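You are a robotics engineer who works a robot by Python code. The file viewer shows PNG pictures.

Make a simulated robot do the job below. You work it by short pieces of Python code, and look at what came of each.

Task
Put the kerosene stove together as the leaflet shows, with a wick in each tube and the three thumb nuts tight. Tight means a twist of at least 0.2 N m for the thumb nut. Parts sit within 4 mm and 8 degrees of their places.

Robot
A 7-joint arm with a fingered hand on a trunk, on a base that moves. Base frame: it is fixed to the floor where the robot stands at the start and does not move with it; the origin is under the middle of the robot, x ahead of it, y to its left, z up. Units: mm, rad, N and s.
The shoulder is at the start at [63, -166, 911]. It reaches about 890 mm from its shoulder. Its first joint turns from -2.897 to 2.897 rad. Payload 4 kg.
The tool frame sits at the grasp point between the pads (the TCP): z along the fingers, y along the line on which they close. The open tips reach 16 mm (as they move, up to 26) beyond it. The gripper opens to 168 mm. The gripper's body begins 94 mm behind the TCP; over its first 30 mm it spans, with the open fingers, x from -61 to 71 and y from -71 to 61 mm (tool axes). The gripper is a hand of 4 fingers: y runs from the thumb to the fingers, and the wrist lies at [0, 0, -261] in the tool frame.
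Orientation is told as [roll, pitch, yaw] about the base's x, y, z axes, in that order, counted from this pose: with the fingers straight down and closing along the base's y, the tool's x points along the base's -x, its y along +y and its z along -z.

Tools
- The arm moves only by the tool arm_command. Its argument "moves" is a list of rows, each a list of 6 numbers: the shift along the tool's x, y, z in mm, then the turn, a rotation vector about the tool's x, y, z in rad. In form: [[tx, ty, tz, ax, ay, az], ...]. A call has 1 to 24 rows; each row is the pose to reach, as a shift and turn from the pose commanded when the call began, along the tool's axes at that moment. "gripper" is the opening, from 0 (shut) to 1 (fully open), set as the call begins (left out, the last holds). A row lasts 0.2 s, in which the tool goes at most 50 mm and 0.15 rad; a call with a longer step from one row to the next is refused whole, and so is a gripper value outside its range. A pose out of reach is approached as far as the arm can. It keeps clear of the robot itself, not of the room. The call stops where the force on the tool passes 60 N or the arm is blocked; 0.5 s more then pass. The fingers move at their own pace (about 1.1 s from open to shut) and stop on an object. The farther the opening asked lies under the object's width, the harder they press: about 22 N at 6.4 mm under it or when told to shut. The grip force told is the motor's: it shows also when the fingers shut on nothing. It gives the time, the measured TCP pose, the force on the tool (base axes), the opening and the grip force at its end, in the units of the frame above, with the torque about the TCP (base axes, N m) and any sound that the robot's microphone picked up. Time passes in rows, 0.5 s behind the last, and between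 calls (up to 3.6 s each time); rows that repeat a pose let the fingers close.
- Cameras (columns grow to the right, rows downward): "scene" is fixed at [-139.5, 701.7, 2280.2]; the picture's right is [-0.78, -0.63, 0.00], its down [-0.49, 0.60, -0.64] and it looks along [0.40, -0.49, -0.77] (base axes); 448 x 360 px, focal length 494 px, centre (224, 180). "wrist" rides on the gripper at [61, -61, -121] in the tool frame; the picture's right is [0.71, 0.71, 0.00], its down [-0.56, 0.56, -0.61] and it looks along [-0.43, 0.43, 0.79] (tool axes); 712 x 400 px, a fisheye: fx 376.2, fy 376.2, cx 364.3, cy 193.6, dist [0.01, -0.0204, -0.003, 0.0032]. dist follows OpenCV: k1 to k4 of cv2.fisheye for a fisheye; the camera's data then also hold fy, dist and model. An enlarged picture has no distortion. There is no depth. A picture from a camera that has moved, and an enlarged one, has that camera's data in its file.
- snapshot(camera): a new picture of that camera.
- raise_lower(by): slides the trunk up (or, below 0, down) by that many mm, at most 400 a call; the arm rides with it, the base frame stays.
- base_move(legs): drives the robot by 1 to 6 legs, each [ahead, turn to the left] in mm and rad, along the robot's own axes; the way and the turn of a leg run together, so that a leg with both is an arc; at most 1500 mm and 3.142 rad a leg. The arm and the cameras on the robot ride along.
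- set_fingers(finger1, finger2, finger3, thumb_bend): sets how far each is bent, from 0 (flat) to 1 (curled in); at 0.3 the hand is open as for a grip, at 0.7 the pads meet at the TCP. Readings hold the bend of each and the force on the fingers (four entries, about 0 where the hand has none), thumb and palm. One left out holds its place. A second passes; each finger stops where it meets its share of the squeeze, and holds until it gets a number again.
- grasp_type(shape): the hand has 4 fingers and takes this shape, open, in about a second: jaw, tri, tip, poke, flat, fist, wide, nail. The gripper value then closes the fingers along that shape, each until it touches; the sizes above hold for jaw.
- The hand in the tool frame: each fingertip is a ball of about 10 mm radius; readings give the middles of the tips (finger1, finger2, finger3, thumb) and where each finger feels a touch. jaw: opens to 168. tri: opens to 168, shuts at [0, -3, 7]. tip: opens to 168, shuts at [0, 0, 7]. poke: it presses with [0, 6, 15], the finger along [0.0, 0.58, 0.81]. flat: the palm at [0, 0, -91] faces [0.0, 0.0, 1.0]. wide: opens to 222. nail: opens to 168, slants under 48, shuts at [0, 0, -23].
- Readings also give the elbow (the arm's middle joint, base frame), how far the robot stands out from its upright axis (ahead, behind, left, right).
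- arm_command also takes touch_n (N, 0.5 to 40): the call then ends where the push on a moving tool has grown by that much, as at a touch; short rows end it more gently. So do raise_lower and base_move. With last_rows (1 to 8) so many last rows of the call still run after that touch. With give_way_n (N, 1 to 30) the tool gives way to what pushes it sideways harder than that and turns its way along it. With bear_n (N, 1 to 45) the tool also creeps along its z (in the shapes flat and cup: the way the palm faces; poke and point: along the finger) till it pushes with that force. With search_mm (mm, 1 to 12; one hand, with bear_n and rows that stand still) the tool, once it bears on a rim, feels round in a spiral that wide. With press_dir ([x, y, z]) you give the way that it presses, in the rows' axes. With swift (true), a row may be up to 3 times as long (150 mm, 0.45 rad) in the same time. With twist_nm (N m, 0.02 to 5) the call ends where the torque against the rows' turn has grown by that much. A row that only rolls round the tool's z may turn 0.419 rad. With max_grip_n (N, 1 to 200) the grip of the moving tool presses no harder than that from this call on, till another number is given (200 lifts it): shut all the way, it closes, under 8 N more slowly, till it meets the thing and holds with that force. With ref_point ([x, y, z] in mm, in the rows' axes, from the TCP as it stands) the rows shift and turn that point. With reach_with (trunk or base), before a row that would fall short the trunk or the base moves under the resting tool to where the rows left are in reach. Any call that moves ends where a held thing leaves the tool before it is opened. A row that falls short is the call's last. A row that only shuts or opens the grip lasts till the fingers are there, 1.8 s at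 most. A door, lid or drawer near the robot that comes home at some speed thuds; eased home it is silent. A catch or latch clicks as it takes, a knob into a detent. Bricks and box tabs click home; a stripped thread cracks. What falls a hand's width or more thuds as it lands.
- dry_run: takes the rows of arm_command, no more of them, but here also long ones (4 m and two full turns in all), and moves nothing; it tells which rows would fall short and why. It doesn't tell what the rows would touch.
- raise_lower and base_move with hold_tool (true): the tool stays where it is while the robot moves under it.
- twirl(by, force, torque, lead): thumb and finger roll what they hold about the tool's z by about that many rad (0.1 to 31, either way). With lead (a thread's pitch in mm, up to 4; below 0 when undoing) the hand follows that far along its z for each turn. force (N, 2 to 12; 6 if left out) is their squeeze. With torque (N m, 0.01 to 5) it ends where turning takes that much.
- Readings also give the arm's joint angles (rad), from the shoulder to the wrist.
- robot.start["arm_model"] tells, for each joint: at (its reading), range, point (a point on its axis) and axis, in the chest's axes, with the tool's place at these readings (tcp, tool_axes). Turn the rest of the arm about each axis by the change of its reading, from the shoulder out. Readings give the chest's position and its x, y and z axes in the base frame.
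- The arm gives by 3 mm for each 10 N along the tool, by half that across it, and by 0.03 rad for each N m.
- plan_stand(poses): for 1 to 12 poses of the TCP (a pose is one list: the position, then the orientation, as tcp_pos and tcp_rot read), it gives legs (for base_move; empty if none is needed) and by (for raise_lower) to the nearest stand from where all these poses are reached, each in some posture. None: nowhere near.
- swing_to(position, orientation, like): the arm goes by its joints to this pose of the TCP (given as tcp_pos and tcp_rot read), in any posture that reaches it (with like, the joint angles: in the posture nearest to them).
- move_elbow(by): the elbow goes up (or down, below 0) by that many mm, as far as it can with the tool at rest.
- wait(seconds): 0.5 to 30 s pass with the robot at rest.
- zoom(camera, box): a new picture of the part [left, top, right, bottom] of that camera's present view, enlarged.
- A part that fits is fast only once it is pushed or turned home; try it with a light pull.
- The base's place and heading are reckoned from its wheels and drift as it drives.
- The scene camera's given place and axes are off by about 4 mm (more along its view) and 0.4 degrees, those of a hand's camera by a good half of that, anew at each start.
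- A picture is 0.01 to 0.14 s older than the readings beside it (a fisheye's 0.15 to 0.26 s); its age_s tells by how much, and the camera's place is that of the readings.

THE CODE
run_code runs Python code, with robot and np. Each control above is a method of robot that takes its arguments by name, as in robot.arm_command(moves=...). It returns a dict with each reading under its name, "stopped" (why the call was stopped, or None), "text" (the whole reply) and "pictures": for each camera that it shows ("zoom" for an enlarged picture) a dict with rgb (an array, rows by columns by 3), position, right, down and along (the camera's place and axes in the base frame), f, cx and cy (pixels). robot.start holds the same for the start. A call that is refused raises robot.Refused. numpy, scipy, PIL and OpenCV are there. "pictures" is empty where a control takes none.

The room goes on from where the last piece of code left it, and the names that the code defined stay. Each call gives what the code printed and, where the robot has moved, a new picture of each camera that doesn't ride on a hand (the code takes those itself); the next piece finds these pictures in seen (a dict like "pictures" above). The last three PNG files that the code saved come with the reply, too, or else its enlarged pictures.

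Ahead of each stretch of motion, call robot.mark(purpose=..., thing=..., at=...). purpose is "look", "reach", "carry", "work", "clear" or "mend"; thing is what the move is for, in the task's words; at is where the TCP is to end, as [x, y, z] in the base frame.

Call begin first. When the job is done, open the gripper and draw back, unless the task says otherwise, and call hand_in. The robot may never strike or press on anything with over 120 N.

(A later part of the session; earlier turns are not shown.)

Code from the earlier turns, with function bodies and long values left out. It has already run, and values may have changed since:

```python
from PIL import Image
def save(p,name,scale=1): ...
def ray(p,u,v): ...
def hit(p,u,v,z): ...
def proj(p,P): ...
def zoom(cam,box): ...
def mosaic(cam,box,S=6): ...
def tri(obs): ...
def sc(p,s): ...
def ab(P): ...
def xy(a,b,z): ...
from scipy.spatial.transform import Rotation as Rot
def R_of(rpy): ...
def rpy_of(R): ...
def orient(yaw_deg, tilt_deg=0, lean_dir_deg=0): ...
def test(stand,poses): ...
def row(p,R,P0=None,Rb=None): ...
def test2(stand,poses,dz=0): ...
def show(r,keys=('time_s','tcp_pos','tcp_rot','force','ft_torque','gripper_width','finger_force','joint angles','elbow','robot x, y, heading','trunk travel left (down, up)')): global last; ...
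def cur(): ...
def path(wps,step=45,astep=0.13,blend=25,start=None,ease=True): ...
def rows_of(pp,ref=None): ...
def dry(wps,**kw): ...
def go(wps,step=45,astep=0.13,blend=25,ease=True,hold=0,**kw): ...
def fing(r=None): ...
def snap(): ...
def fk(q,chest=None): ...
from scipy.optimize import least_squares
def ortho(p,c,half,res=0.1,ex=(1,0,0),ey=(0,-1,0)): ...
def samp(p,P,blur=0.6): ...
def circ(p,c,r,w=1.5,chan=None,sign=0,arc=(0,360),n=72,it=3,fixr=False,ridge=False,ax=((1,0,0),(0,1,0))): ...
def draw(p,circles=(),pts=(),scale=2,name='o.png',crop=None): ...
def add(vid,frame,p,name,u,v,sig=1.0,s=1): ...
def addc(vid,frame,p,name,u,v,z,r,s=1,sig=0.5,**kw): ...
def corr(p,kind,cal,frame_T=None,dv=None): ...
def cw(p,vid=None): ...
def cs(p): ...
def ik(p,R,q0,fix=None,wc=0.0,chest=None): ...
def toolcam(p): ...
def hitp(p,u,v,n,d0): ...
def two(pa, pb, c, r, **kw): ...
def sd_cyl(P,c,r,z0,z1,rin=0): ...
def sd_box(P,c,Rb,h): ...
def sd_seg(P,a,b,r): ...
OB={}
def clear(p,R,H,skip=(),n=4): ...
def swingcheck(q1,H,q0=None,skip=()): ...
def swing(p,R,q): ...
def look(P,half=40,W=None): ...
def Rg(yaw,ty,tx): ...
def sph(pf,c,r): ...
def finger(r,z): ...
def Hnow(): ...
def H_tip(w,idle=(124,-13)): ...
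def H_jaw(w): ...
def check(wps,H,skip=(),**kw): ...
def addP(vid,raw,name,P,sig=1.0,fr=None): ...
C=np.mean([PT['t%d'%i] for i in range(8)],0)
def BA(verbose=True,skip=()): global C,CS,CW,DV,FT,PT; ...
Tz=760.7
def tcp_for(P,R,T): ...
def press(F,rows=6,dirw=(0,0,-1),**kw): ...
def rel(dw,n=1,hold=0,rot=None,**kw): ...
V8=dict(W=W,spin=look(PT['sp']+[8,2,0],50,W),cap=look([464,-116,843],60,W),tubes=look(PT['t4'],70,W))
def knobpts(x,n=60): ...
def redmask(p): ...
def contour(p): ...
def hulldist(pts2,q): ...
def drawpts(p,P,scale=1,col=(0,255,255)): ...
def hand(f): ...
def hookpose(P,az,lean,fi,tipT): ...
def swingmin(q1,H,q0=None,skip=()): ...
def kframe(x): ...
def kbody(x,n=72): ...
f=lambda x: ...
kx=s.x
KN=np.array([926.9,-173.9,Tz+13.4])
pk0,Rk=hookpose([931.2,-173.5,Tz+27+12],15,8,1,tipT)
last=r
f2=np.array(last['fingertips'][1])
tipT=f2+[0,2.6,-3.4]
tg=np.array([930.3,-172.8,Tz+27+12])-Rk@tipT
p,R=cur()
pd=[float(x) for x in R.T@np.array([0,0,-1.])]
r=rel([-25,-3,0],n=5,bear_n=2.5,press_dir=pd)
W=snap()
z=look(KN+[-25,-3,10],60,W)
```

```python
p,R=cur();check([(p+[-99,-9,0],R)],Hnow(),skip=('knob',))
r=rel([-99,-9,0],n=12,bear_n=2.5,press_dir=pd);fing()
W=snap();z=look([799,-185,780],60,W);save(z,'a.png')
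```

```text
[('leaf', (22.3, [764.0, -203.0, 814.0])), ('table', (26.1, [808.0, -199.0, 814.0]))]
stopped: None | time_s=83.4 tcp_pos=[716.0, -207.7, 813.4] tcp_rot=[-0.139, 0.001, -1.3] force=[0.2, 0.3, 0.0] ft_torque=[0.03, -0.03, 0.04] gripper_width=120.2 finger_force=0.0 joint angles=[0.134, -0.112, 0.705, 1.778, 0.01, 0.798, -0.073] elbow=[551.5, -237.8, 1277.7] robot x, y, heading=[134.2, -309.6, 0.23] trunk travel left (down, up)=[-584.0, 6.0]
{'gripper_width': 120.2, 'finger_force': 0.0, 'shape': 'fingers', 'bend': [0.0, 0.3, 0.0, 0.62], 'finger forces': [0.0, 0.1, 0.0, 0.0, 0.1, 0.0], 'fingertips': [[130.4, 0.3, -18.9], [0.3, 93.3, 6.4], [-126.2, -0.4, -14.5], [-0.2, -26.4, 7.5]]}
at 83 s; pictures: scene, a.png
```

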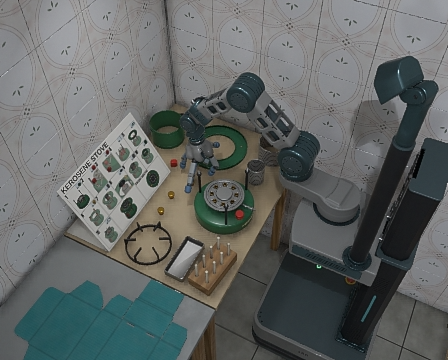

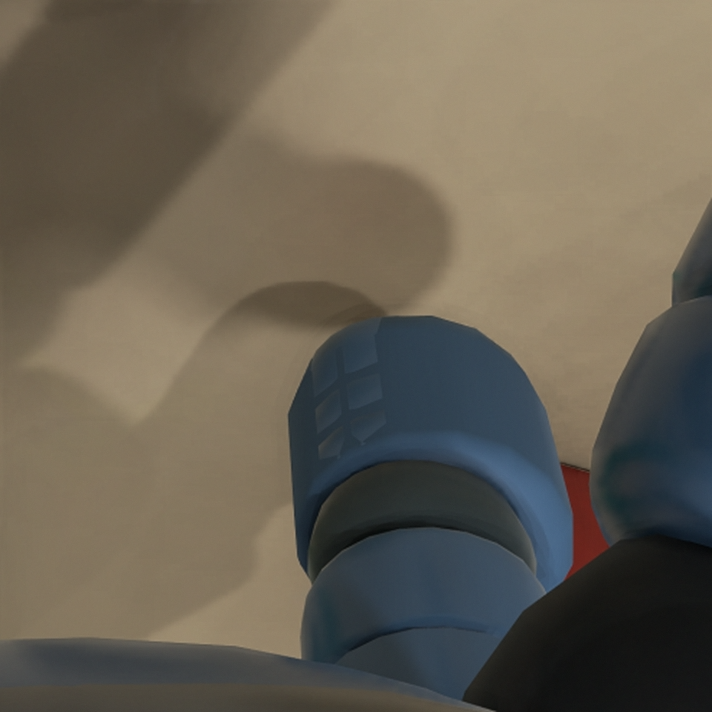

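```python
Sx=zoom('scene',[150,140,200,190]);save(Sx,'s.png',2.5);Sc=cs(Sx)
def fitknob(pics,x0,sel=None):
    cons=[contour(p)[::2] for p in pics]
    if sel: cons=[c[f(c)] for c,f in zip(cons,sel)]
    f=lambda y:np.concatenate([hulldist(proj(p,np.vstack(kbody(np.r_[y,kx[3:8]]))),c)*np.linalg.norm(p['position']-np.r_[y[:2],775])/p['f'] for p,c in zip(pics,cons)])
    s=least_squares(f,x0,loss='cauchy',f_scale=0.3);print('knob',s.x,np.median(np.abs(s.fun)));return np.r_[s.x,kx[3:8]]
cn=contour(Sc).mean(0);c0=hit(Sc,*cn,775);k2=fitknob([Sc],[c0[0],c0[1],-50])
Image.fromarray(drawpts(Sc,np.vstack(kbody(k2,50)),2.5)).save('s.png')
KN=np.array([k2[0],k2[1],Tz+13.4])
for ty in(7,9):
  for y in (k2[2],k2[2]+180):
    R=Rg(y,ty if y==k2[2] else -ty,0);print(ty,y,clear(KN+[0,0,1]-R[:,2]*6.5,R,H_tip(46),skip=('knob',)),clear(KN+[0,0,1]-R[:,2]*6.5,R,H_jaw(46),skip=('knob',)))
```

```text
knob [ 852.88 -178.35  -43.13] 0.2982565643085183
7 -43.12711337250074 [(-14.6, 'leaf'), (-10.9, 'drum'), (2.5, 'table'), (4.4, 'leaffoot')] [(-14.6, 'leaf'), (-1.7, 'table'), (4.1, 'leaffoot'), (27.1, 'drum')]
7 136.87288662749927 [(-14.6, 'leaf'), (-10.9, 'drum'), (2.5, 'table'), (4.4, 'leaffoot')] [(-14.6, 'leaf'), (-1.7, 'table'), (4.1, 'leaffoot'), (27.1, 'drum')]
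9 -43.12711337250074 [(-14.5, 'leaf'), (-8.7, 'drum'), (2.5, 'table'), (4.4, 'leaffoot')] [(-14.5, 'leaf'), (-2.8, 'table'), (3.8, 'leaffoot'), (29.1, 'drum')]
9 136.87288662749927 [(-14.5, 'leaf'), (-8.7, 'drum'), (2.5, 'table'), (4.4, 'leaffoot')] [(-14.5, 'leaf'), (-2.8, 'table'), (3.8, 'leaffoot'), (29.1, 'drum')]
at 83 s; pictures: s.png
```

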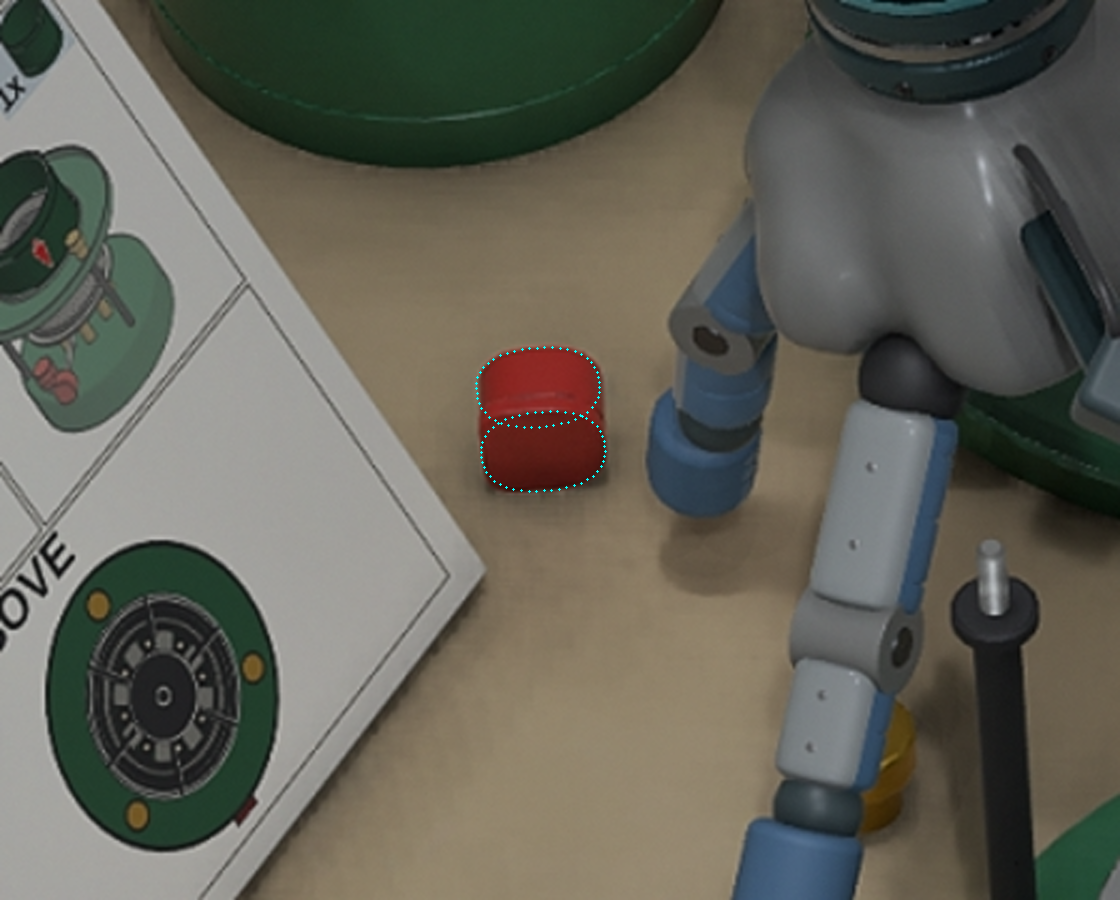

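```python
robot.mark(purpose='mend',thing='knob',at=[714,-208,814])
tipT=np.array(last['fingertips'][1])+[0,2.6,-3.4];p,R=cur()
tg=np.array([k2[0]+4.5,k2[1]+0.3,Tz+27+12])-Rk@tipT
r=go([(p+[5,0,14],Rk),(tg+[-4,0,13],Rk),(tg+[0,0,7],Rk)],step=16,blend=5)
r=go([(tg+[0,0,-5],Rk)],step=3.5,blend=0,ease=False,touch_n=2.5);fing()
p,R=cur()
if 'touch' in r and r['touch'][1]: print('touch at',p+R@np.array(r['touch'][1]))
W=snap();z=look(KN+[0,0,10],60,W);save(z,'a.png')
k3_=fitknob([cw(z)],k2[:3],[lambda c:(c[:,1]<270)|(c[:,0]<230)])
```

```text
stopped: None | time_s=84.9 tcp_pos=[765.0, -202.2, 823.6] tcp_rot=[-0.141, 0.002, -1.309] force=[0.1, -0.3, -1.0] ft_torque=[0.02, 0.01, 0.0] gripper_width=120.2 finger_force=0.2 joint angles=[0.127, -0.089, 0.829, 1.496, 0.014, 0.958, -0.084] elbow=[572.5, -238.0, 1247.2] robot x, y, heading=[134.2, -309.6, 0.23] trunk travel left (down, up)=[-584.0, 6.0]
stopped: stopped in row 4: the force on the tool changed by as much as was asked; the commanded pose now lies on the row's line, as far along as the tool got | time_s=86.3 tcp_pos=[766.1, -202.3, 814.9] tcp_rot=[-0.137, 0.002, -1.309] force=[-0.2, 0.9, 1.3] ft_torque=[0.06, -0.09, 0.01] gripper_width=120.2 finger_force=0.7 joint angles=[0.127, -0.087, 0.846, 1.494, 0.014, 0.937, -0.084] elbow=[573.2, -236.6, 1248.8] robot x, y, heading=[134.2, -309.6, 0.23] trunk travel left (down, up)=[-584.0, 6.0]
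stopped in row 4: the force on the tool changed by as much as was asked; the commanded pose now lies on the row's line, as far along as the tool got
{'gripper_width': 120.2, 'finger_force': 0.7, 'shape': 'fingers', 'bend': [0.0, 0.3, 0.0, 0.62], 'finger forces': [0.0, 0.9, 0.0, 0.1, 0.0, 0.1], 'fingertips': [[130.4, 0.3, -18.9], [-0.6, 93.9, 6.0], [-126.2, -0.4, -14.5], [-0.2, -26.4, 7.5]], 'touch': [None, [0.0, 94.6, 14.8], None, None]}
touch at [ 854.65 -178.52  787.32]
knob [ 854.96 -177.73  -43.67] 0.11492894265443579
at 86 s; pictures: scene, a.png
```

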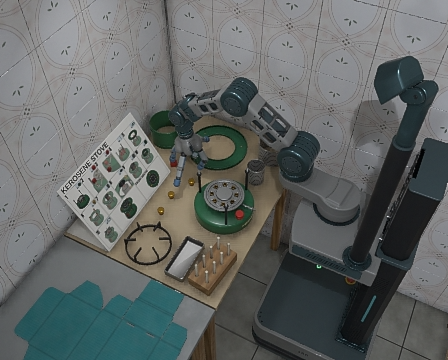

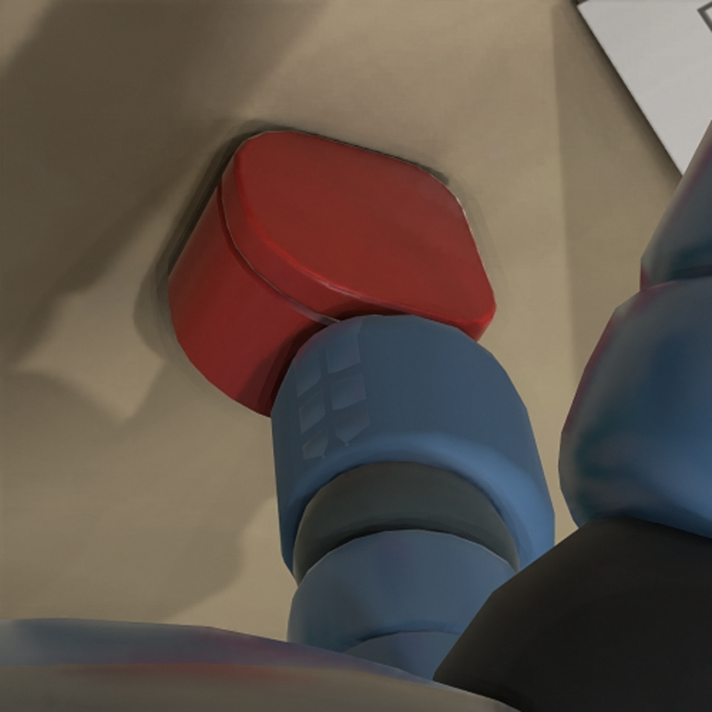

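```python
p,R=cur()
r=go([(p+[1,0,3.5],Rk),(p+[5.5,0.8,3.5],Rk),(p+[5.5,0.8,-4],Rk)],step=3.5,blend=0,ease=False,touch_n=3);fing()
p,R=cur()
if 'touch' in r and r['touch'][1]: print('touch at',p+R@np.array(r['touch'][1]))
pd=[float(x) for x in R.T@np.array([0,0,-1.])]
r=rel([-57,-6,0],n=13,bear_n=4,press_dir=pd);fing()
W=snap();z=look([799,-184,780],60,W);save(z,'a.png')
Sx=zoom('scene',[150,140,200,190]);save(Sx,'s.png',2)
```

```text
stopped: stopped in row 5: the force on the tool changed by as much as was asked; the commanded pose now lies on the row's line, as far along as the tool got | time_s=88.1 tcp_pos=[772.3, -202.3, 814.5] tcp_rot=[-0.137, 0.003, -1.309] force=[-0.2, -0.4, 0.7] ft_torque=[0.0, -0.09, -0.02] gripper_width=120.2 finger_force=0.5 joint angles=[0.127, -0.086, 0.867, 1.456, 0.016, 0.955, -0.087] elbow=[577.9, -236.9, 1244.0] robot x, y, heading=[134.2, -309.6, 0.23] trunk travel left (down, up)=[-584.0, 6.0]
stopped in row 5: the force on the tool changed by as much as was asked; the commanded pose now lies on the row's line, as far along as the tool got
{'gripper_width': 120.2, 'finger_force': 0.5, 'shape': 'fingers', 'bend': [0.0, 0.29, 0.0, 0.62], 'finger forces': [0.0, 0.8, 0.1, 0.0, 0.1, 0.0], 'fingertips': [[130.4, 0.3, -18.9], [0.5, 94.6, 5.2], [-126.2, -0.4, -14.5], [-0.2, -26.4, 7.5]], 'touch': [None, [0.4, 96.4, 12.3], None, None]}
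touch at [ 862.8  -177.56  789.15]
stopped: None | time_s=91.2 tcp_pos=[715.1, -207.9, 808.0] tcp_rot=[-0.137, 0.001, -1.308] force=[-0.1, -0.2, 1.4] ft_torque=[0.01, -0.09, -0.02] gripper_width=120.2 finger_force=0.2 joint angles=[0.131, -0.105, 0.716, 1.784, 0.014, 0.778, -0.068] elbow=[552.5, -238.2, 1273.9] robot x, y, heading=[134.2, -309.6, 0.23] trunk travel left (down, up)=[-584.0, 6.0]
{'gripper_width': 120.2, 'finger_force': 0.2, 'shape': 'fingers', 'bend': [0.0, 0.23, 0.0, 0.62], 'finger forces': [0.1, 1.0, 0.1, 0.0, 0.0, 0.0], 'fingertips': [[130.4, 0.3, -18.9], [0.4, 102.6, -1.5], [-126.2, -0.4, -14.5], [-0.2, -26.4, 7.5]], 'touch': [None, [0.1, 103.8, 5.9], None, None]}
at 91 s; pictures: scene, a.png, s.png
```

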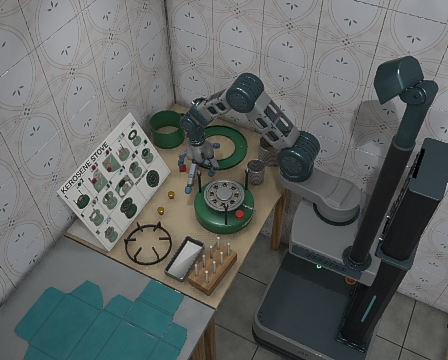

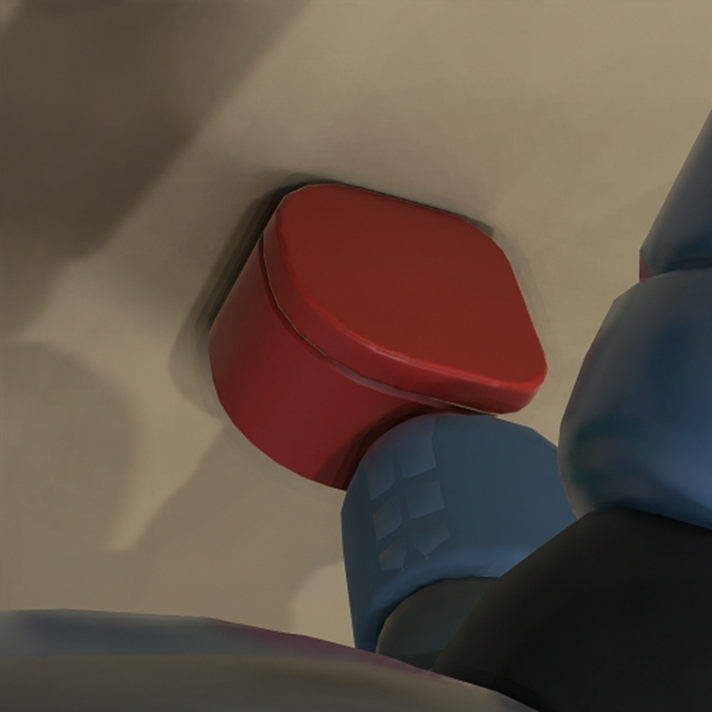

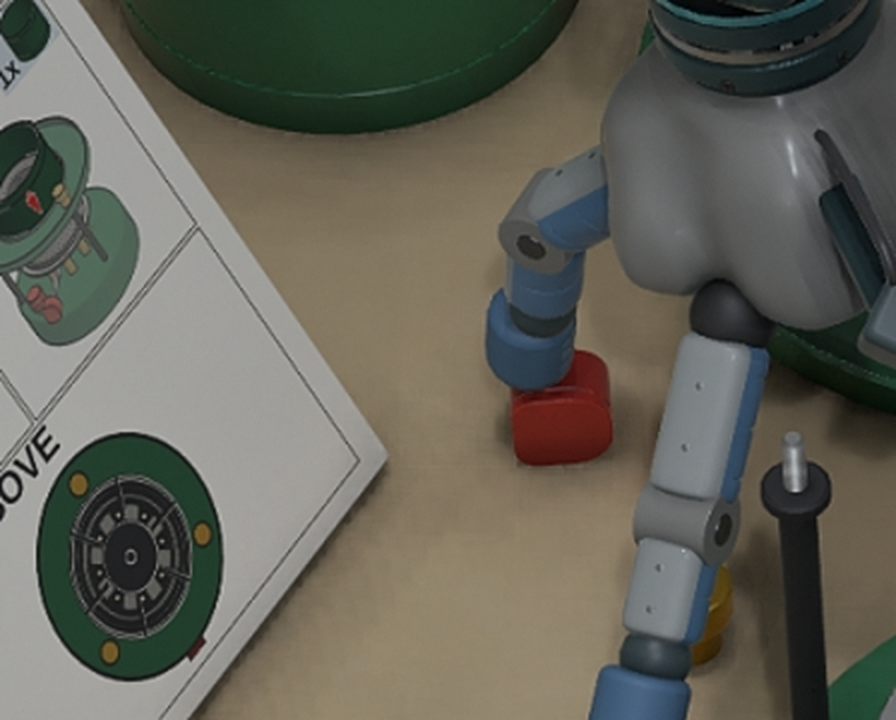

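```python
k3_=fitknob([cw(z)],[803,-183,-42],[lambda c:(c[:,1]<400)|(c[:,0]<330)])
KN=np.array([k3_[0],k3_[1],Tz+13.4])
for ty in(7,9):
  for dy in(0,-5):
    R=Rg(k3_[2]+dy,ty,0);print(ty,dy,clear(KN+[0,0,2]-R[:,2]*6.5,R,H_tip(46),skip=('knob',)))
print(PT['sp'],np.degrees(np.arctan2(*(C-PT['sp'])[1::-1])))
Rs=Rg(13.6,9,0);ks=PT['sp']+np.array([np.cos(.237),np.sin(.237),0])*4.5
for idle in((126,-15),(118,-8),(98,5)):print(idle,clear(ks+[0,0,2]-Rs[:,2]*6.5,Rs,H_tip(27,idle),skip=('knob','spindle')))
q,e=ik(ks-[25,6,0]-Rs[:,2]*6.5,Rs,[0.7,-1.8,0.3,2.3,0.2,0.5,-0.4],wc=1);print(q,e)
```

```text
knob [ 807.41 -181.13  -40.72] 0.19443841004165885
7 0 [(3.5, 'table'), (4.3, 'drum'), (4.5, 'leaf'), (5.4, 'leaffoot')]
7 -5 [(3.5, 'leaf'), (3.5, 'table'), (5.2, 'leaffoot'), (10.1, 'drum')]
9 0 [(3.5, 'table'), (4.5, 'leaf'), (5.4, 'leaffoot'), (5.6, 'drum')]
9 -5 [(3.5, 'table'), (3.6, 'leaf'), (5.2, 'leaffoot'), (11.2, 'drum')]
[ 430.72 -166.97  836.9 ] 13.722415059161865
(126, -15) [(6.6, 'burner'), (14.1, 'bowl'), (15.5, 'tank'), (16.1, 'cap')]
(118, -8) [(-1.7, 'burner'), (5.8, 'bowl'), (15.5, 'tank'), (16.1, 'cap')]
(98, 5) [(-18.0, 'burner'), (-10.5, 'bowl'), (15.5, 'tank'), (16.1, 'cap')]
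[ 1.23 -2.28  0.29  2.4   0.15  0.37 -0.59] 0.00903866186480655
at 91 s; pictures: none, as the robot has not moved
```

```python
r=rel([-13,-3,0],n=3,bear_n=1.5,press_dir=pd);fing()
robot.mark(purpose='reach',thing='knob',at=[795,-184,782])
p,R=cur()
r=go([(p+[0,0,28],R)],step=14);fing()
W=snap();z=look([795,-184,780],60,W);save(z,'a.png')
k4_=fitknob([cw(z)],[795,-184,-41],[lambda c:(c[:,1]<400)|(c[:,0]<330)])
```

```text
stopped: None | time_s=92.4 tcp_pos=[703.7, -210.6, 807.6] tcp_rot=[-0.137, -0.002, -1.31] force=[0.4, -0.2, 1.0] ft_torque=[0.03, -0.11, -0.03] gripper_width=120.2 finger_force=0.3 joint angles=[0.134, -0.108, 0.682, 1.85, 0.014, 0.745, -0.066] elbow=[546.1, -239.2, 1281.8] robot x, y, heading=[134.2, -309.6, 0.23] trunk travel left (down, up)=[-584.0, 6.0]
{'gripper_width': 120.2, 'finger_force': 0.3, 'shape': 'fingers', 'bend': [0.0, 0.26, 0.0, 0.62], 'finger forces': [0.1, 1.3, 0.0, 0.0, 0.0, 0.1], 'fingertips': [[130.4, 0.3, -18.9], [-0.4, 99.1, -1.4], [-126.2, -0.4, -14.5], [-0.2, -26.4, 7.5]], 'touch': [None, [0.0, 100.6, 6.6], None, None]}
stopped: None | time_s=93.6 tcp_pos=[702.4, -210.8, 836.3] tcp_rot=[-0.139, -0.001, -1.309] force=[0.6, 0.4, -0.2] ft_torque=[-0.02, -0.02, -0.03] gripper_width=120.2 finger_force=0.0 joint angles=[0.133, -0.108, 0.609, 1.854, 0.016, 0.819, -0.068] elbow=[534.8, -240.2, 1294.5] robot x, y, heading=[134.2, -309.6, 0.23] trunk travel left (down, up)=[-584.0, 6.0]
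{'gripper_width': 120.2, 'finger_force': 0.0, 'shape': 'fingers', 'bend': [0.0, 0.28, 0.0, 0.62], 'finger forces': [0.1, 0.0, 0.0, 0.0, 0.0, 0.0], 'fingertips': [[130.4, 0.3, -18.9], [-0.3, 98.1, -0.9], [-126.2, -0.4, -14.5], [-0.2, -26.4, 7.5]]}
knob [ 791.82 -186.31  -41.8 ] 0.15738519754510566
at 94 s; pictures: scene, a.png
```

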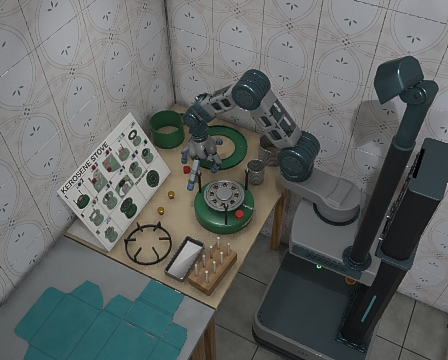

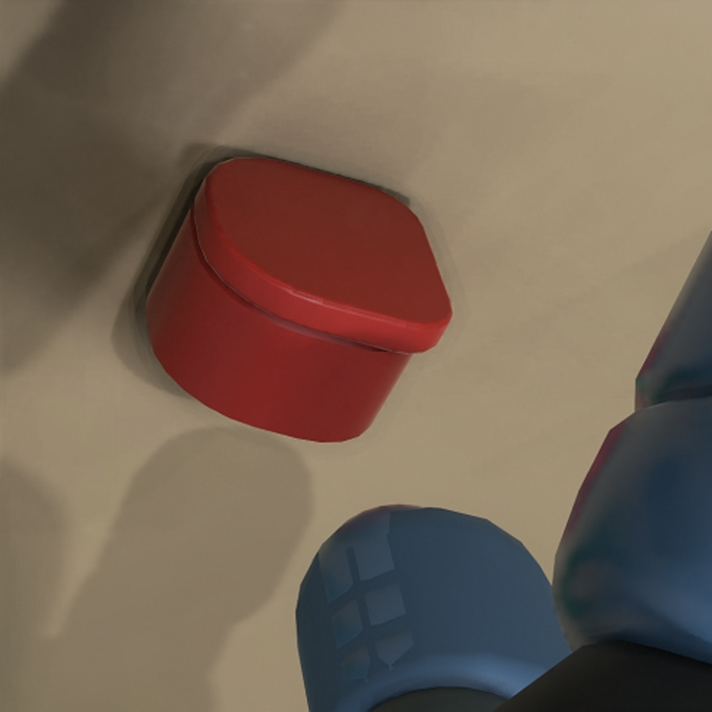

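```python
KN=np.array([k4_[0],k4_[1],Tz+13.4]);Rkn=Rg(k4_[2],9,0)
gk=KN+[0,0,1.5]-Rkn[:,2]*6
wps=[([760,-195,842],Rg(-62,4,-4)),(gk-Rkn[:,2]*36,Rkn)]
check(wps,H_tip(54),blend=15);check(wps[:1],Hnow())
r=go(wps,step=18,astep=0.09,blend=15,gripper=0.32);fing()
W=snap();z=look(KN+[0,0,5],55,W);save(W,'w.png')
k5_=fitknob([cw(z)],k4_[:3],[lambda c:~((c[:,0]>400)&(c[:,1]>350))])
Image.fromarray(drawpts(cw(z),np.vstack(kbody(k5_,60)),1.2)).save('a.png')
```

```text
[('postA', (15.0, [707.0, -209.0, 837.0])), ('knob', (19.3, [786.0, -183.0, 818.0]))]
[('postA', (16.9, [707.0, -210.0, 837.0])), ('leaf', (16.9, [760.0, -195.0, 842.0]))]
stopped: None | time_s=95.8 tcp_pos=[787.7, -183.0, 816.7] tcp_rot=[-0.005, -0.157, -0.731] force=[0.6, -0.2, 0.0] ft_torque=[0.04, 0.01, -0.01] gripper_width=54.9 finger_force=0.0 joint angles=[0.143, -0.25, 0.752, 1.682, 0.173, 0.628, -0.611] elbow=[554.4, -210.8, 1266.7] robot x, y, heading=[134.2, -309.6, 0.23] trunk travel left (down, up)=[-584.0, 6.0]
{'gripper_width': 54.9, 'finger_force': 0.0, 'shape': 'tip', 'bend': [0.05, 0.58, 0.05, 0.57], 'finger forces': [0.1, 0.0, 0.0, 0.0, 0.0, 0.0], 'fingertips': [[123.6, -0.1, -12.5], [-0.3, 35.2, 5.4], [-124.5, -0.5, -13.2], [-0.2, -36.6, 7.0]]}
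knob [ 790.32 -187.01  -41.68] 0.17605224775918774
at 96 s; pictures: scene, w.png, a.png
```

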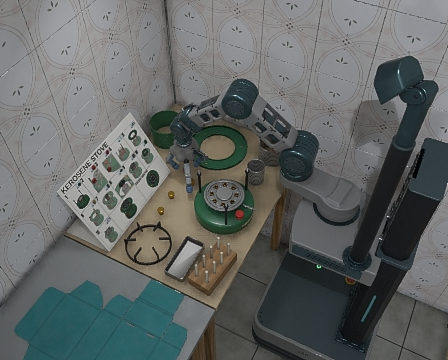

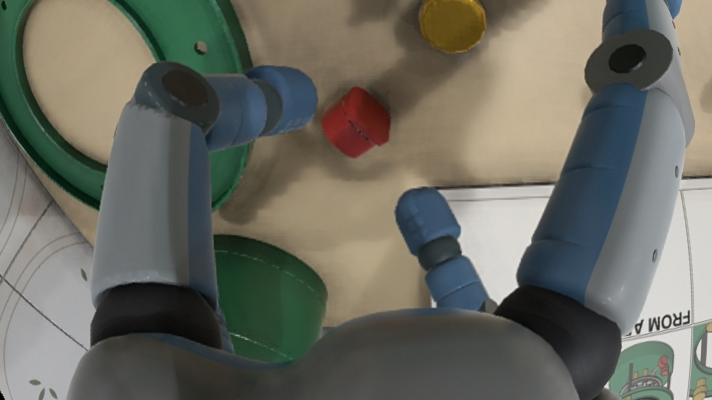

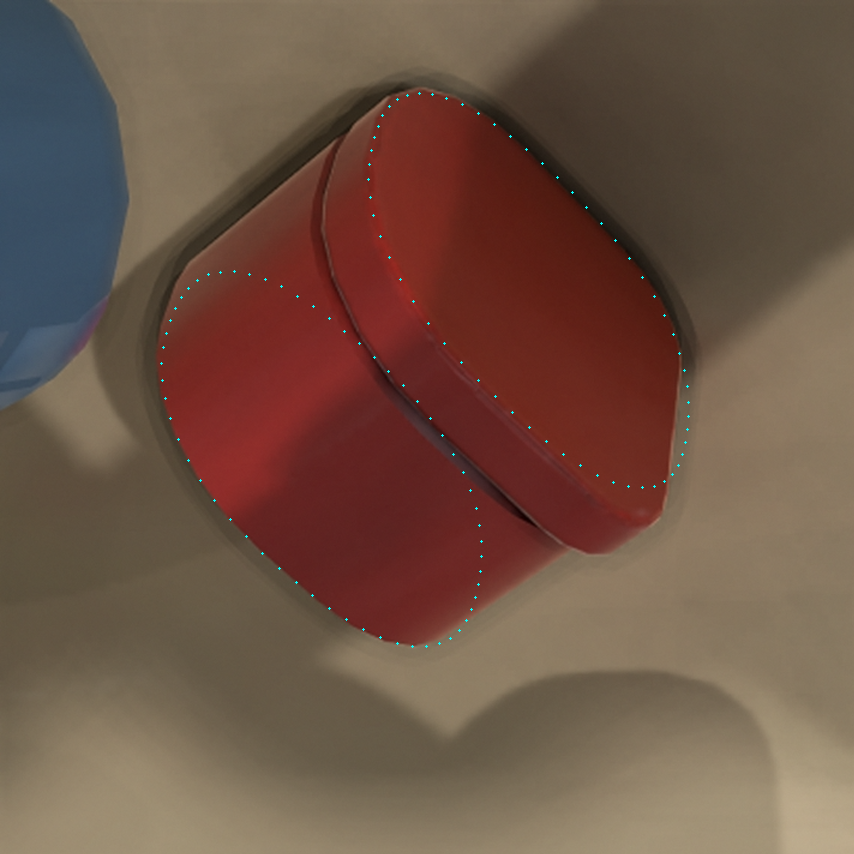

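```python
KN=np.array([k5_[0],k5_[1],Tz+13.4]);Rkn=Rg(k5_[2],9,0)
gk=KN+[0,0,1.3]-Rkn[:,2]*5.7
r=go([(gk+[-0.8,-0.5,0],Rkn)],step=5,ease=False,touch_n=2.5);fing();p,R=cur();print('knob in tool',R.T@(KN-p))
z=zoom('wrist',[290,85,440,235]);save(z,'a.png');pz=cw(z)
k6_=fitknob([pz],k5_[:3],[lambda c:~((c[:,0]>390)&(c[:,1]>380))]);print(R.T@(np.r_[k6_[:2],KN[2]]-p))
```

```text
stopped: None | time_s=97.9 tcp_pos=[788.2, -186.4, 780.4] tcp_rot=[0.002, -0.157, -0.736] force=[0.8, 0.3, -0.5] ft_torque=[0.01, -0.04, 0.01] gripper_width=54.2 finger_force=0.0 joint angles=[0.148, -0.243, 0.845, 1.67, 0.159, 0.541, -0.6] elbow=[566.5, -210.2, 1246.4] robot x, y, heading=[134.2, -309.6, 0.23] trunk travel left (down, up)=[-584.0, 6.0]
{'gripper_width': 54.2, 'finger_force': 0.0, 'shape': 'tip', 'bend': [0.04, 0.58, 0.04, 0.57], 'finger forces': [0.0, 0.0, 0.1, 0.1, 0.0, 0.0], 'fingertips': [[123.6, -0.1, -12.5], [-0.3, 35.2, 5.4], [-124.5, -0.5, -13.2], [-0.6, -37.4, 7.1]]}
knob in tool [-0.97  0.96  6.53]
knob [ 788.16 -186.62  -44.58] 0.4163046291113558
[ 0.87 -0.21  6.24]
at 98 s; pictures: scene, a.png
```

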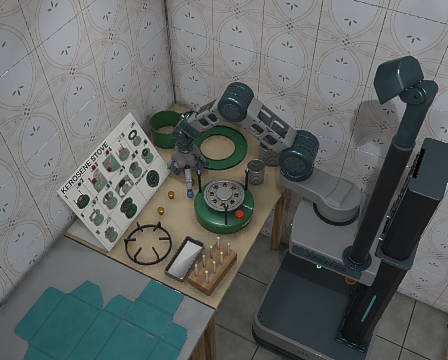

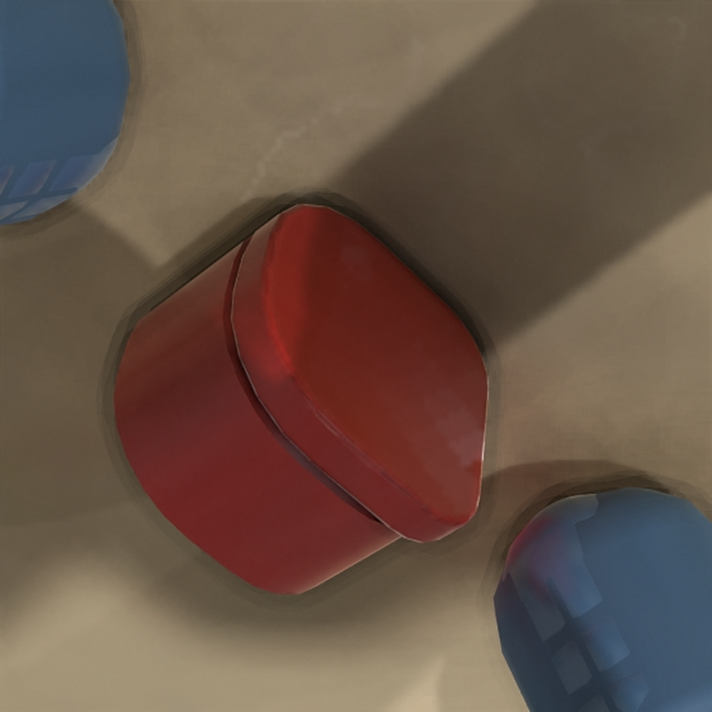

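```python
r=robot.arm_command(moves=[[0]*6]*6,gripper=0.09,max_grip_n=20);show(r);fing()
Zg=zoom('wrist',[290,85,440,235]);save(Zg,'a.png');Pg=cur()
robot.mark(purpose='carry',thing='knob',at=[434,-166,843])
p,R=cur()
r=go([(p+[0,0,60],R)],step=22);fing()
r=robot.set_fingers(finger1=0.0,finger3=0.0);show(r);fing()
Zh=zoom('wrist',[290,85,440,235]);save(Zh,'b.png')
```

```text
stopped: None | time_s=100.1 tcp_pos=[787.1, -186.0, 782.0] tcp_rot=[0.004, -0.145, -0.734] force=[-1.3, 0.7, 2.9] ft_torque=[0.25, 0.27, 0.03] gripper_width=27.0 finger_force=20.4 joint angles=[0.152, -0.241, 0.841, 1.665, 0.147, 0.555, -0.602] elbow=[566.4, -216.0, 1244.7] robot x, y, heading=[134.2, -309.6, 0.23] trunk travel left (down, up)=[-584.0, 6.0]
{'gripper_width': 27.0, 'finger_force': 20.4, 'shape': 'tip', 'bend': [0.15, 0.65, 0.23, 0.64], 'finger forces': [3.2, 18.5, 0.0, 0.0, 18.5, 0.0], 'fingertips': [[111.7, -0.2, -1.7], [-0.2, 21.1, 6.6], [-102.0, -0.4, 2.2], [-0.4, -19.4, 4.7]], 'touch': [[112.6, -0.9, 5.3], [0.3, 15.3, 6.7], None, [0.6, -13.0, 5.8]]}
stopped: None | time_s=101.4 tcp_pos=[787.6, -185.0, 841.4] tcp_rot=[0.003, -0.157, -0.736] force=[0.7, 0.4, 0.0] ft_torque=[-0.03, 0.0, 0.01] gripper_width=27.0 finger_force=19.5 joint angles=[0.148, -0.248, 0.684, 1.7, 0.175, 0.67, -0.623] elbow=[539.9, -218.6, 1278.8] robot x, y, heading=[134.2, -309.6, 0.23] trunk travel left (down, up)=[-584.0, 6.0]
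{'gripper_width': 27.0, 'finger_force': 19.5, 'shape': 'tip', 'bend': [0.17, 0.65, 0.27, 0.64], 'finger forces': [0.0, 18.5, 0.0, 0.0, 18.4, 0.1], 'fingertips': [[109.6, 0.2, -1.1], [-0.2, 21.1, 6.6], [-98.4, 0.1, 5.2], [-0.4, -19.4, 4.7]], 'touch': [None, [0.1, 15.2, 5.9], None, [-0.8, -12.6, 4.8]]}
stopped: None | time_s=102.3 tcp_pos=[787.9, -184.9, 841.3] tcp_rot=[0.003, -0.157, -0.736] force=[-0.7, -0.3, 0.2] ft_torque=[0.01, 0.0, 0.0] gripper_width=105.9 finger_force=16.6 joint angles=[0.148, -0.246, 0.686, 1.698, 0.175, 0.672, -0.623] elbow=[540.8, -217.5, 1279.7] robot x, y, heading=[134.2, -309.6, 0.23] trunk travel left (down, up)=[-584.0, 6.0]
{'gripper_width': 105.9, 'finger_force': 16.6, 'shape': 'fingers', 'bend': [0.09, 0.65, 0.06, 0.64], 'finger forces': [0.1, 17.1, 0.1, 0.0, 17.0, 0.1], 'fingertips': [[118.1, 0.1, -8.2], [0.3, 21.0, 5.2], [-123.9, 0.2, -11.5], [0.5, -19.6, 6.2]], 'touch': [None, [-0.7, 13.9, 4.9], None, [-0.1, -13.2, 6.3]]}
at 102 s; pictures: scene, a.png, b.png
```

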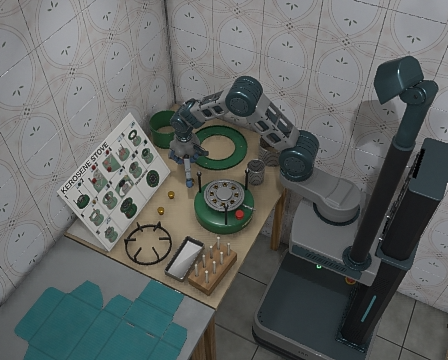

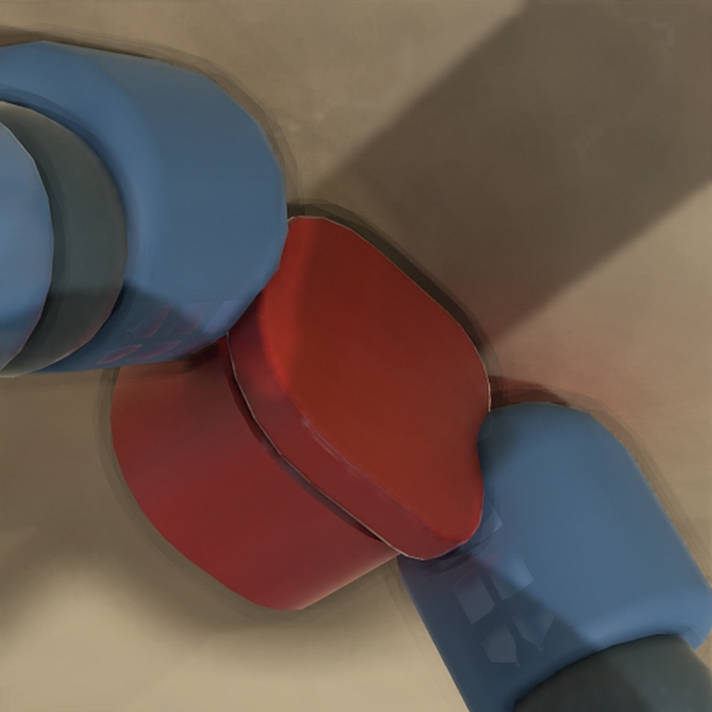

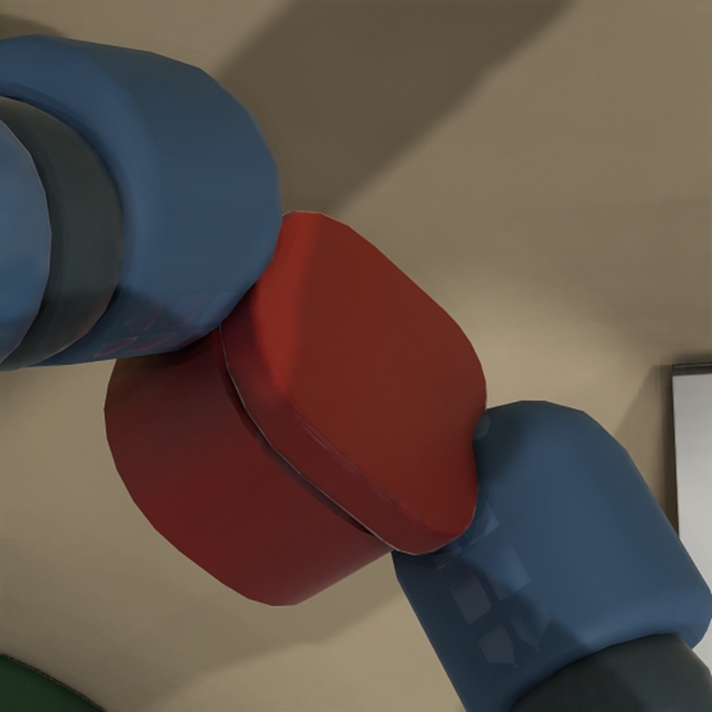

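```python
del OB['knob']
p,R=cur();knT=np.array([0.4,0.7,6.3])
saz=np.degrees(np.arctan2(*(C-PT['sp'])[1::-1]));su=np.array([np.cos(np.radians(saz)),np.sin(np.radians(saz)),0])
Rs=Rg(saz,8.7,0)
kpre=PT['sp']-su*(9.6+10);ppre=kpre-Rs@knT
wps=[([775,-183,990],Rg(-36,9,0)),([420,-170,1010],Rs),(ppre+[0,0,40],Rs)]
dry(wps,blend=50)
for j1 in(0.8,1.0,1.2,1.4,1.6):
    q,e=ik(ppre,Rs,[j1,-2,0.3,2.3,0.2,0.5,-0.4],fix={0:j1},wc=0.3);q2,e2=ik(ppre+[5,0,120],Rs,q,fix={0:j1},wc=0.3);print(q,round(e,1),q2,round(e2,1),fk(q)[2][3])
```

```text
15 rows would fall short: row 13, 14, 15 (row 13: the arm would meet the robot's body; short by 12.0 mm and 0.0 rad; the last pose is in reach with the trunk moved by -100.0 mm; with reach_with the robot looks for a place from which the rows are in reach)

[ 0.82 -2.01  0.18  2.57  0.15  0.36 -0.45] 12.7 [ 0.8  -2.   -0.3   2.51  0.22  0.86 -0.55] 0.0 [ 343.57 -304.04 1351.61]
[ 1.   -2.13  0.21  2.52  0.14  0.34 -0.51] 0.0 [ 1.   -2.12 -0.18  2.4   0.21  0.84 -0.62] 0.0 [ 331.11 -321.79 1349.16]
[ 1.2  -2.25  0.28  2.41  0.14  0.37 -0.59] 0.0 [ 1.2  -2.25 -0.07  2.29  0.19  0.83 -0.69] 0.0 [ 317.43 -328.79 1342.38]
[ 1.4  -2.36  0.34  2.3   0.13  0.4  -0.68] 1.7 [ 1.4  -2.36  0.02  2.19  0.18  0.84 -0.76] 1.1 [ 303.22 -334.23 1335.37]
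[ 1.57 -2.36  0.38  2.22  0.06  0.42 -0.83] 21.6 [ 1.57 -2.36  0.08  2.11  0.08  0.84 -0.87] 20.3 [ 299.79 -344.53 1330.12]
at 102 s; pictures: scene
```

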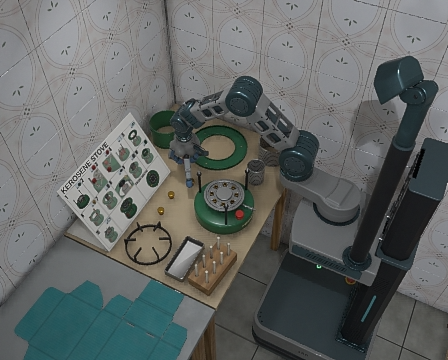

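```python
r=robot.set_fingers(finger1=0.45);show(r);fing()
wps=[([775,-183,990],Rg(-36,9,0)),([440,-165,1010],Rs),(ppre+[0,0,40],Rs),(ppre,Rs)]
dry(wps,blend=50)
```

```text
stopped: None | time_s=103.4 tcp_pos=[787.9, -185.0, 841.2] tcp_rot=[0.003, -0.157, -0.736] force=[1.1, -0.5, -0.5] ft_torque=[0.0, 0.01, -0.01] gripper_width=90.8 finger_force=17.2 joint angles=[0.148, -0.246, 0.686, 1.698, 0.175, 0.67, -0.623] elbow=[540.8, -217.5, 1279.7] robot x, y, heading=[134.2, -309.6, 0.23] trunk travel left (down, up)=[-584.0, 6.0]
{'gripper_width': 90.8, 'finger_force': 17.2, 'shape': 'fingers', 'bend': [0.22, 0.65, 0.02, 0.64], 'finger forces': [0.1, 17.1, 0.0, 0.1, 17.1, 0.0], 'fingertips': [[104.1, -0.3, 2.1], [0.3, 21.0, 5.2], [-125.6, 1.2, -14.6], [0.5, -19.6, 6.2]], 'touch': [None, [1.0, 13.9, 5.6], None, [0.5, -13.7, 6.2]]}
15 rows every row is in reach
at 103 s; pictures: scene
```

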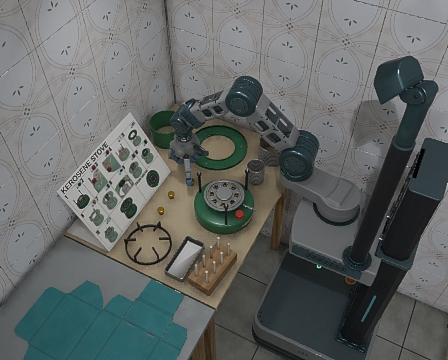

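```python
pv=PT['sp']+su*12+[0,0,85]-Rs@knT
wps=[([775,-183,1000],Rg(-36,9,0)),([470,-158,1015],Rs),(pv,Rs)]
Hk_=hand([(75,9),(21,6),(126,-15),(20,6)])
check(wps,Hk_,blend=50);check(wps,Hnow(),blend=50)
r=go(wps,blend=50,step=40);fing()
W=snap();save(W,'w.png',2)
V10=dict(W=W,spin=look(PT['sp']+su*5,45,W),knob=zoom('wrist',[290,85,440,235]));save(V10['spin'],'a.png')
```

```text
[('nut3', (30.2, [787.0, -185.0, 848.0])), ('postA', (38.3, [720.0, -178.0, 1003.0])), ('burner', (64.3, [442.0, -165.0, 928.0])), ('postB', (64.4, [447.0, -164.0, 945.0]))]
[('postA', (24.5, [780.0, -184.0, 943.0])), ('drum', (36.9, [787.0, -185.0, 848.0])), ('burner', (64.1, [442.0, -165.0, 928.0])), ('postB', (64.6, [447.0, -164.0, 945.0]))]
stopped: None | time_s=107.2 tcp_pos=[440.0, -167.2, 929.6] tcp_rot=[0.0, -0.153, 0.242] force=[0.0, 0.7, 0.3] ft_torque=[0.01, 0.02, 0.03] gripper_width=91.2 finger_force=17.0 joint angles=[0.721, -1.817, -0.216, 2.58, 0.178, 0.698, -0.609] elbow=[333.9, -394.3, 1363.4] robot x, y, heading=[134.2, -309.6, 0.23] trunk travel left (down, up)=[-584.0, 6.0]
{'gripper_width': 91.2, 'finger_force': 17.0, 'shape': 'fingers', 'bend': [0.22, 0.65, 0.02, 0.64], 'finger forces': [0.0, 16.8, 0.1, 0.0, 16.8, 0.0], 'fingertips': [[104.1, -0.3, 2.1], [0.3, 21.0, 5.2], [-125.6, 1.2, -14.6], [0.5, -19.6, 6.2]], 'touch': [None, [0.1, 14.0, 5.0], None, [-0.7, -14.1, 6.8]]}
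at 107 s; pictures: scene, w.png, a.png
```

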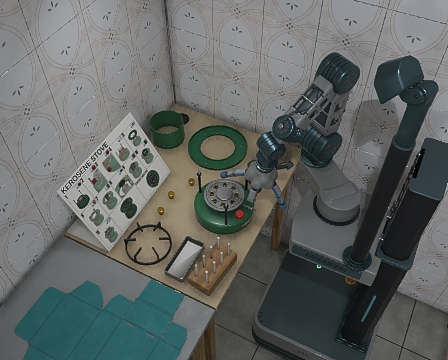

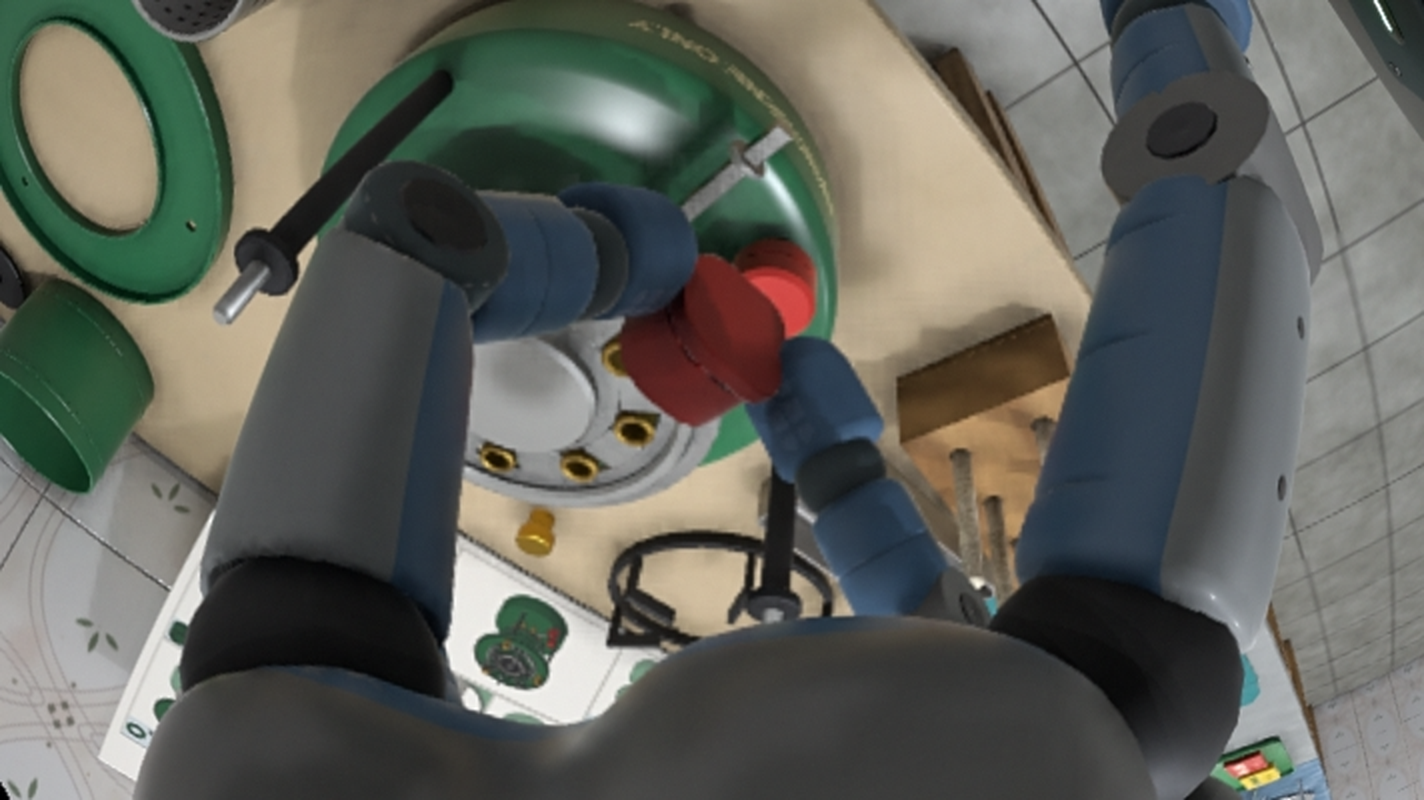

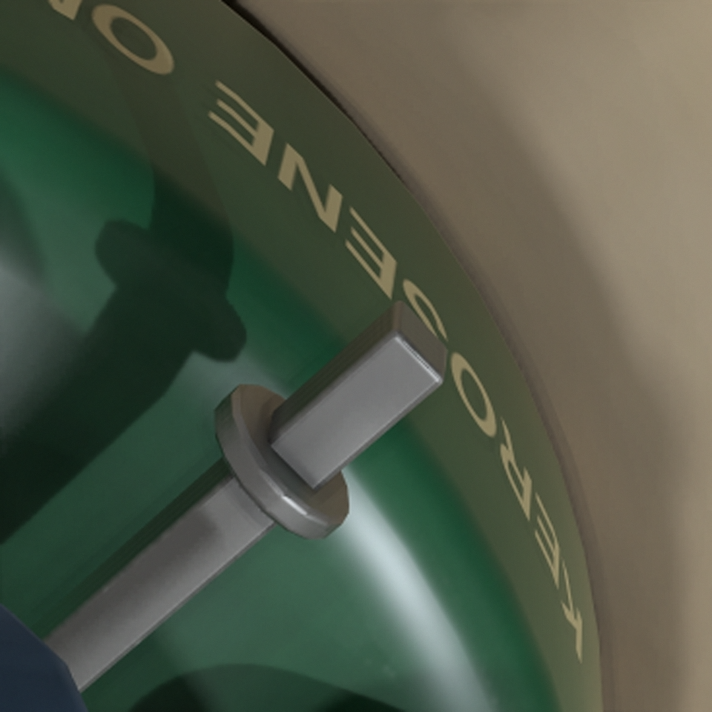

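```python
V10.update(tubes=zoom('wrist',[230,160,340,255]),pB=zoom('wrist',[90,100,160,170]),pC=zoom('wrist',[355,270,420,330]),wicks=zoom('wrist',[440,150,550,310]))
def addtubes(vid,raw,ids,sig=1):
    pt=cw(raw)
    for i in ids:
        c,rr,e,n=circ(pt,PT['t%d'%i],6.35,w=1.5,chan=(1,1,-1.5),ridge=True)
        ok=abs(rr-6.37)<0.2 and e<0.1 and n>55
        print(vid,i,(c-PT['t%d'%i])[:2],round(rr,2),round(e,2),n,ok)
        if ok: addP(vid,raw,'t%d'%i,c,sig)
addtubes('W10',V10['tubes'],(4,5,6));addtubes('W8',V8['tubes'],(3,4,5,6))
add('W10',2,V10['spin'],'sp',422,342,1.5)
add('W10',2,V10['W'],'pB',222,315,0.6,2);add('W10',2,V10['W'],'h3',191,226,0.7,2);add('W10',2,V10['W'],'n1',535,541,1,2)
Image.fromarray(np.hstack([draw(cw(V8['spin']),pts=[PT['sp']],scale=1,name=None),draw(cw(V10['pC']),pts=[PT['pC']],scale=1,name=None)])).save('a.png')
def kbodyT(c,Rk_,n=72):
    P=np.vstack(kbody(np.r_[0,0,0,kx[3:7],-kx[4]],n));return c+P@Rk_.T
def fitknob6(pic,c0,R0_,sel,fix):
    cn=contour(pic)[::2];cn=cn[sel(cn)]
    f=lambda y:np.r_[hulldist(proj(pic,kbodyT(c0+y[:3],Rot.from_rotvec(y[3:]).as_matrix()@R0_)),cn)/10,y/fix]
    s=least_squares(f,np.zeros(6),loss='soft_l1',f_scale=0.5);return c0+s.x[:3],Rot.from_rotvec(s.x[3:]).as_matrix()@R0_,s
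Image.fromarray(np.hstack([Zg['rgb'],V10['knob']['rgb']])).save('b.png')
```

```text
W10 4 [-1.25  1.8 ] 6.38 0.03 63 True
W10 5 [-1.71  1.96] 6.3 0.19 63 False
W10 6 [-1.02  1.9 ] 6.38 0.04 58 True
W8 3 [-0.63  1.  ] 6.38 0.07 69 True
W8 4 [-0.57  1.16] 6.39 0.03 59 True
W8 5 [-0.4   1.28] 6.39 0.03 58 True
W8 6 [-0.1   1.24] 6.42 0.04 55 False
at 107 s; pictures: a.png, b.png
```

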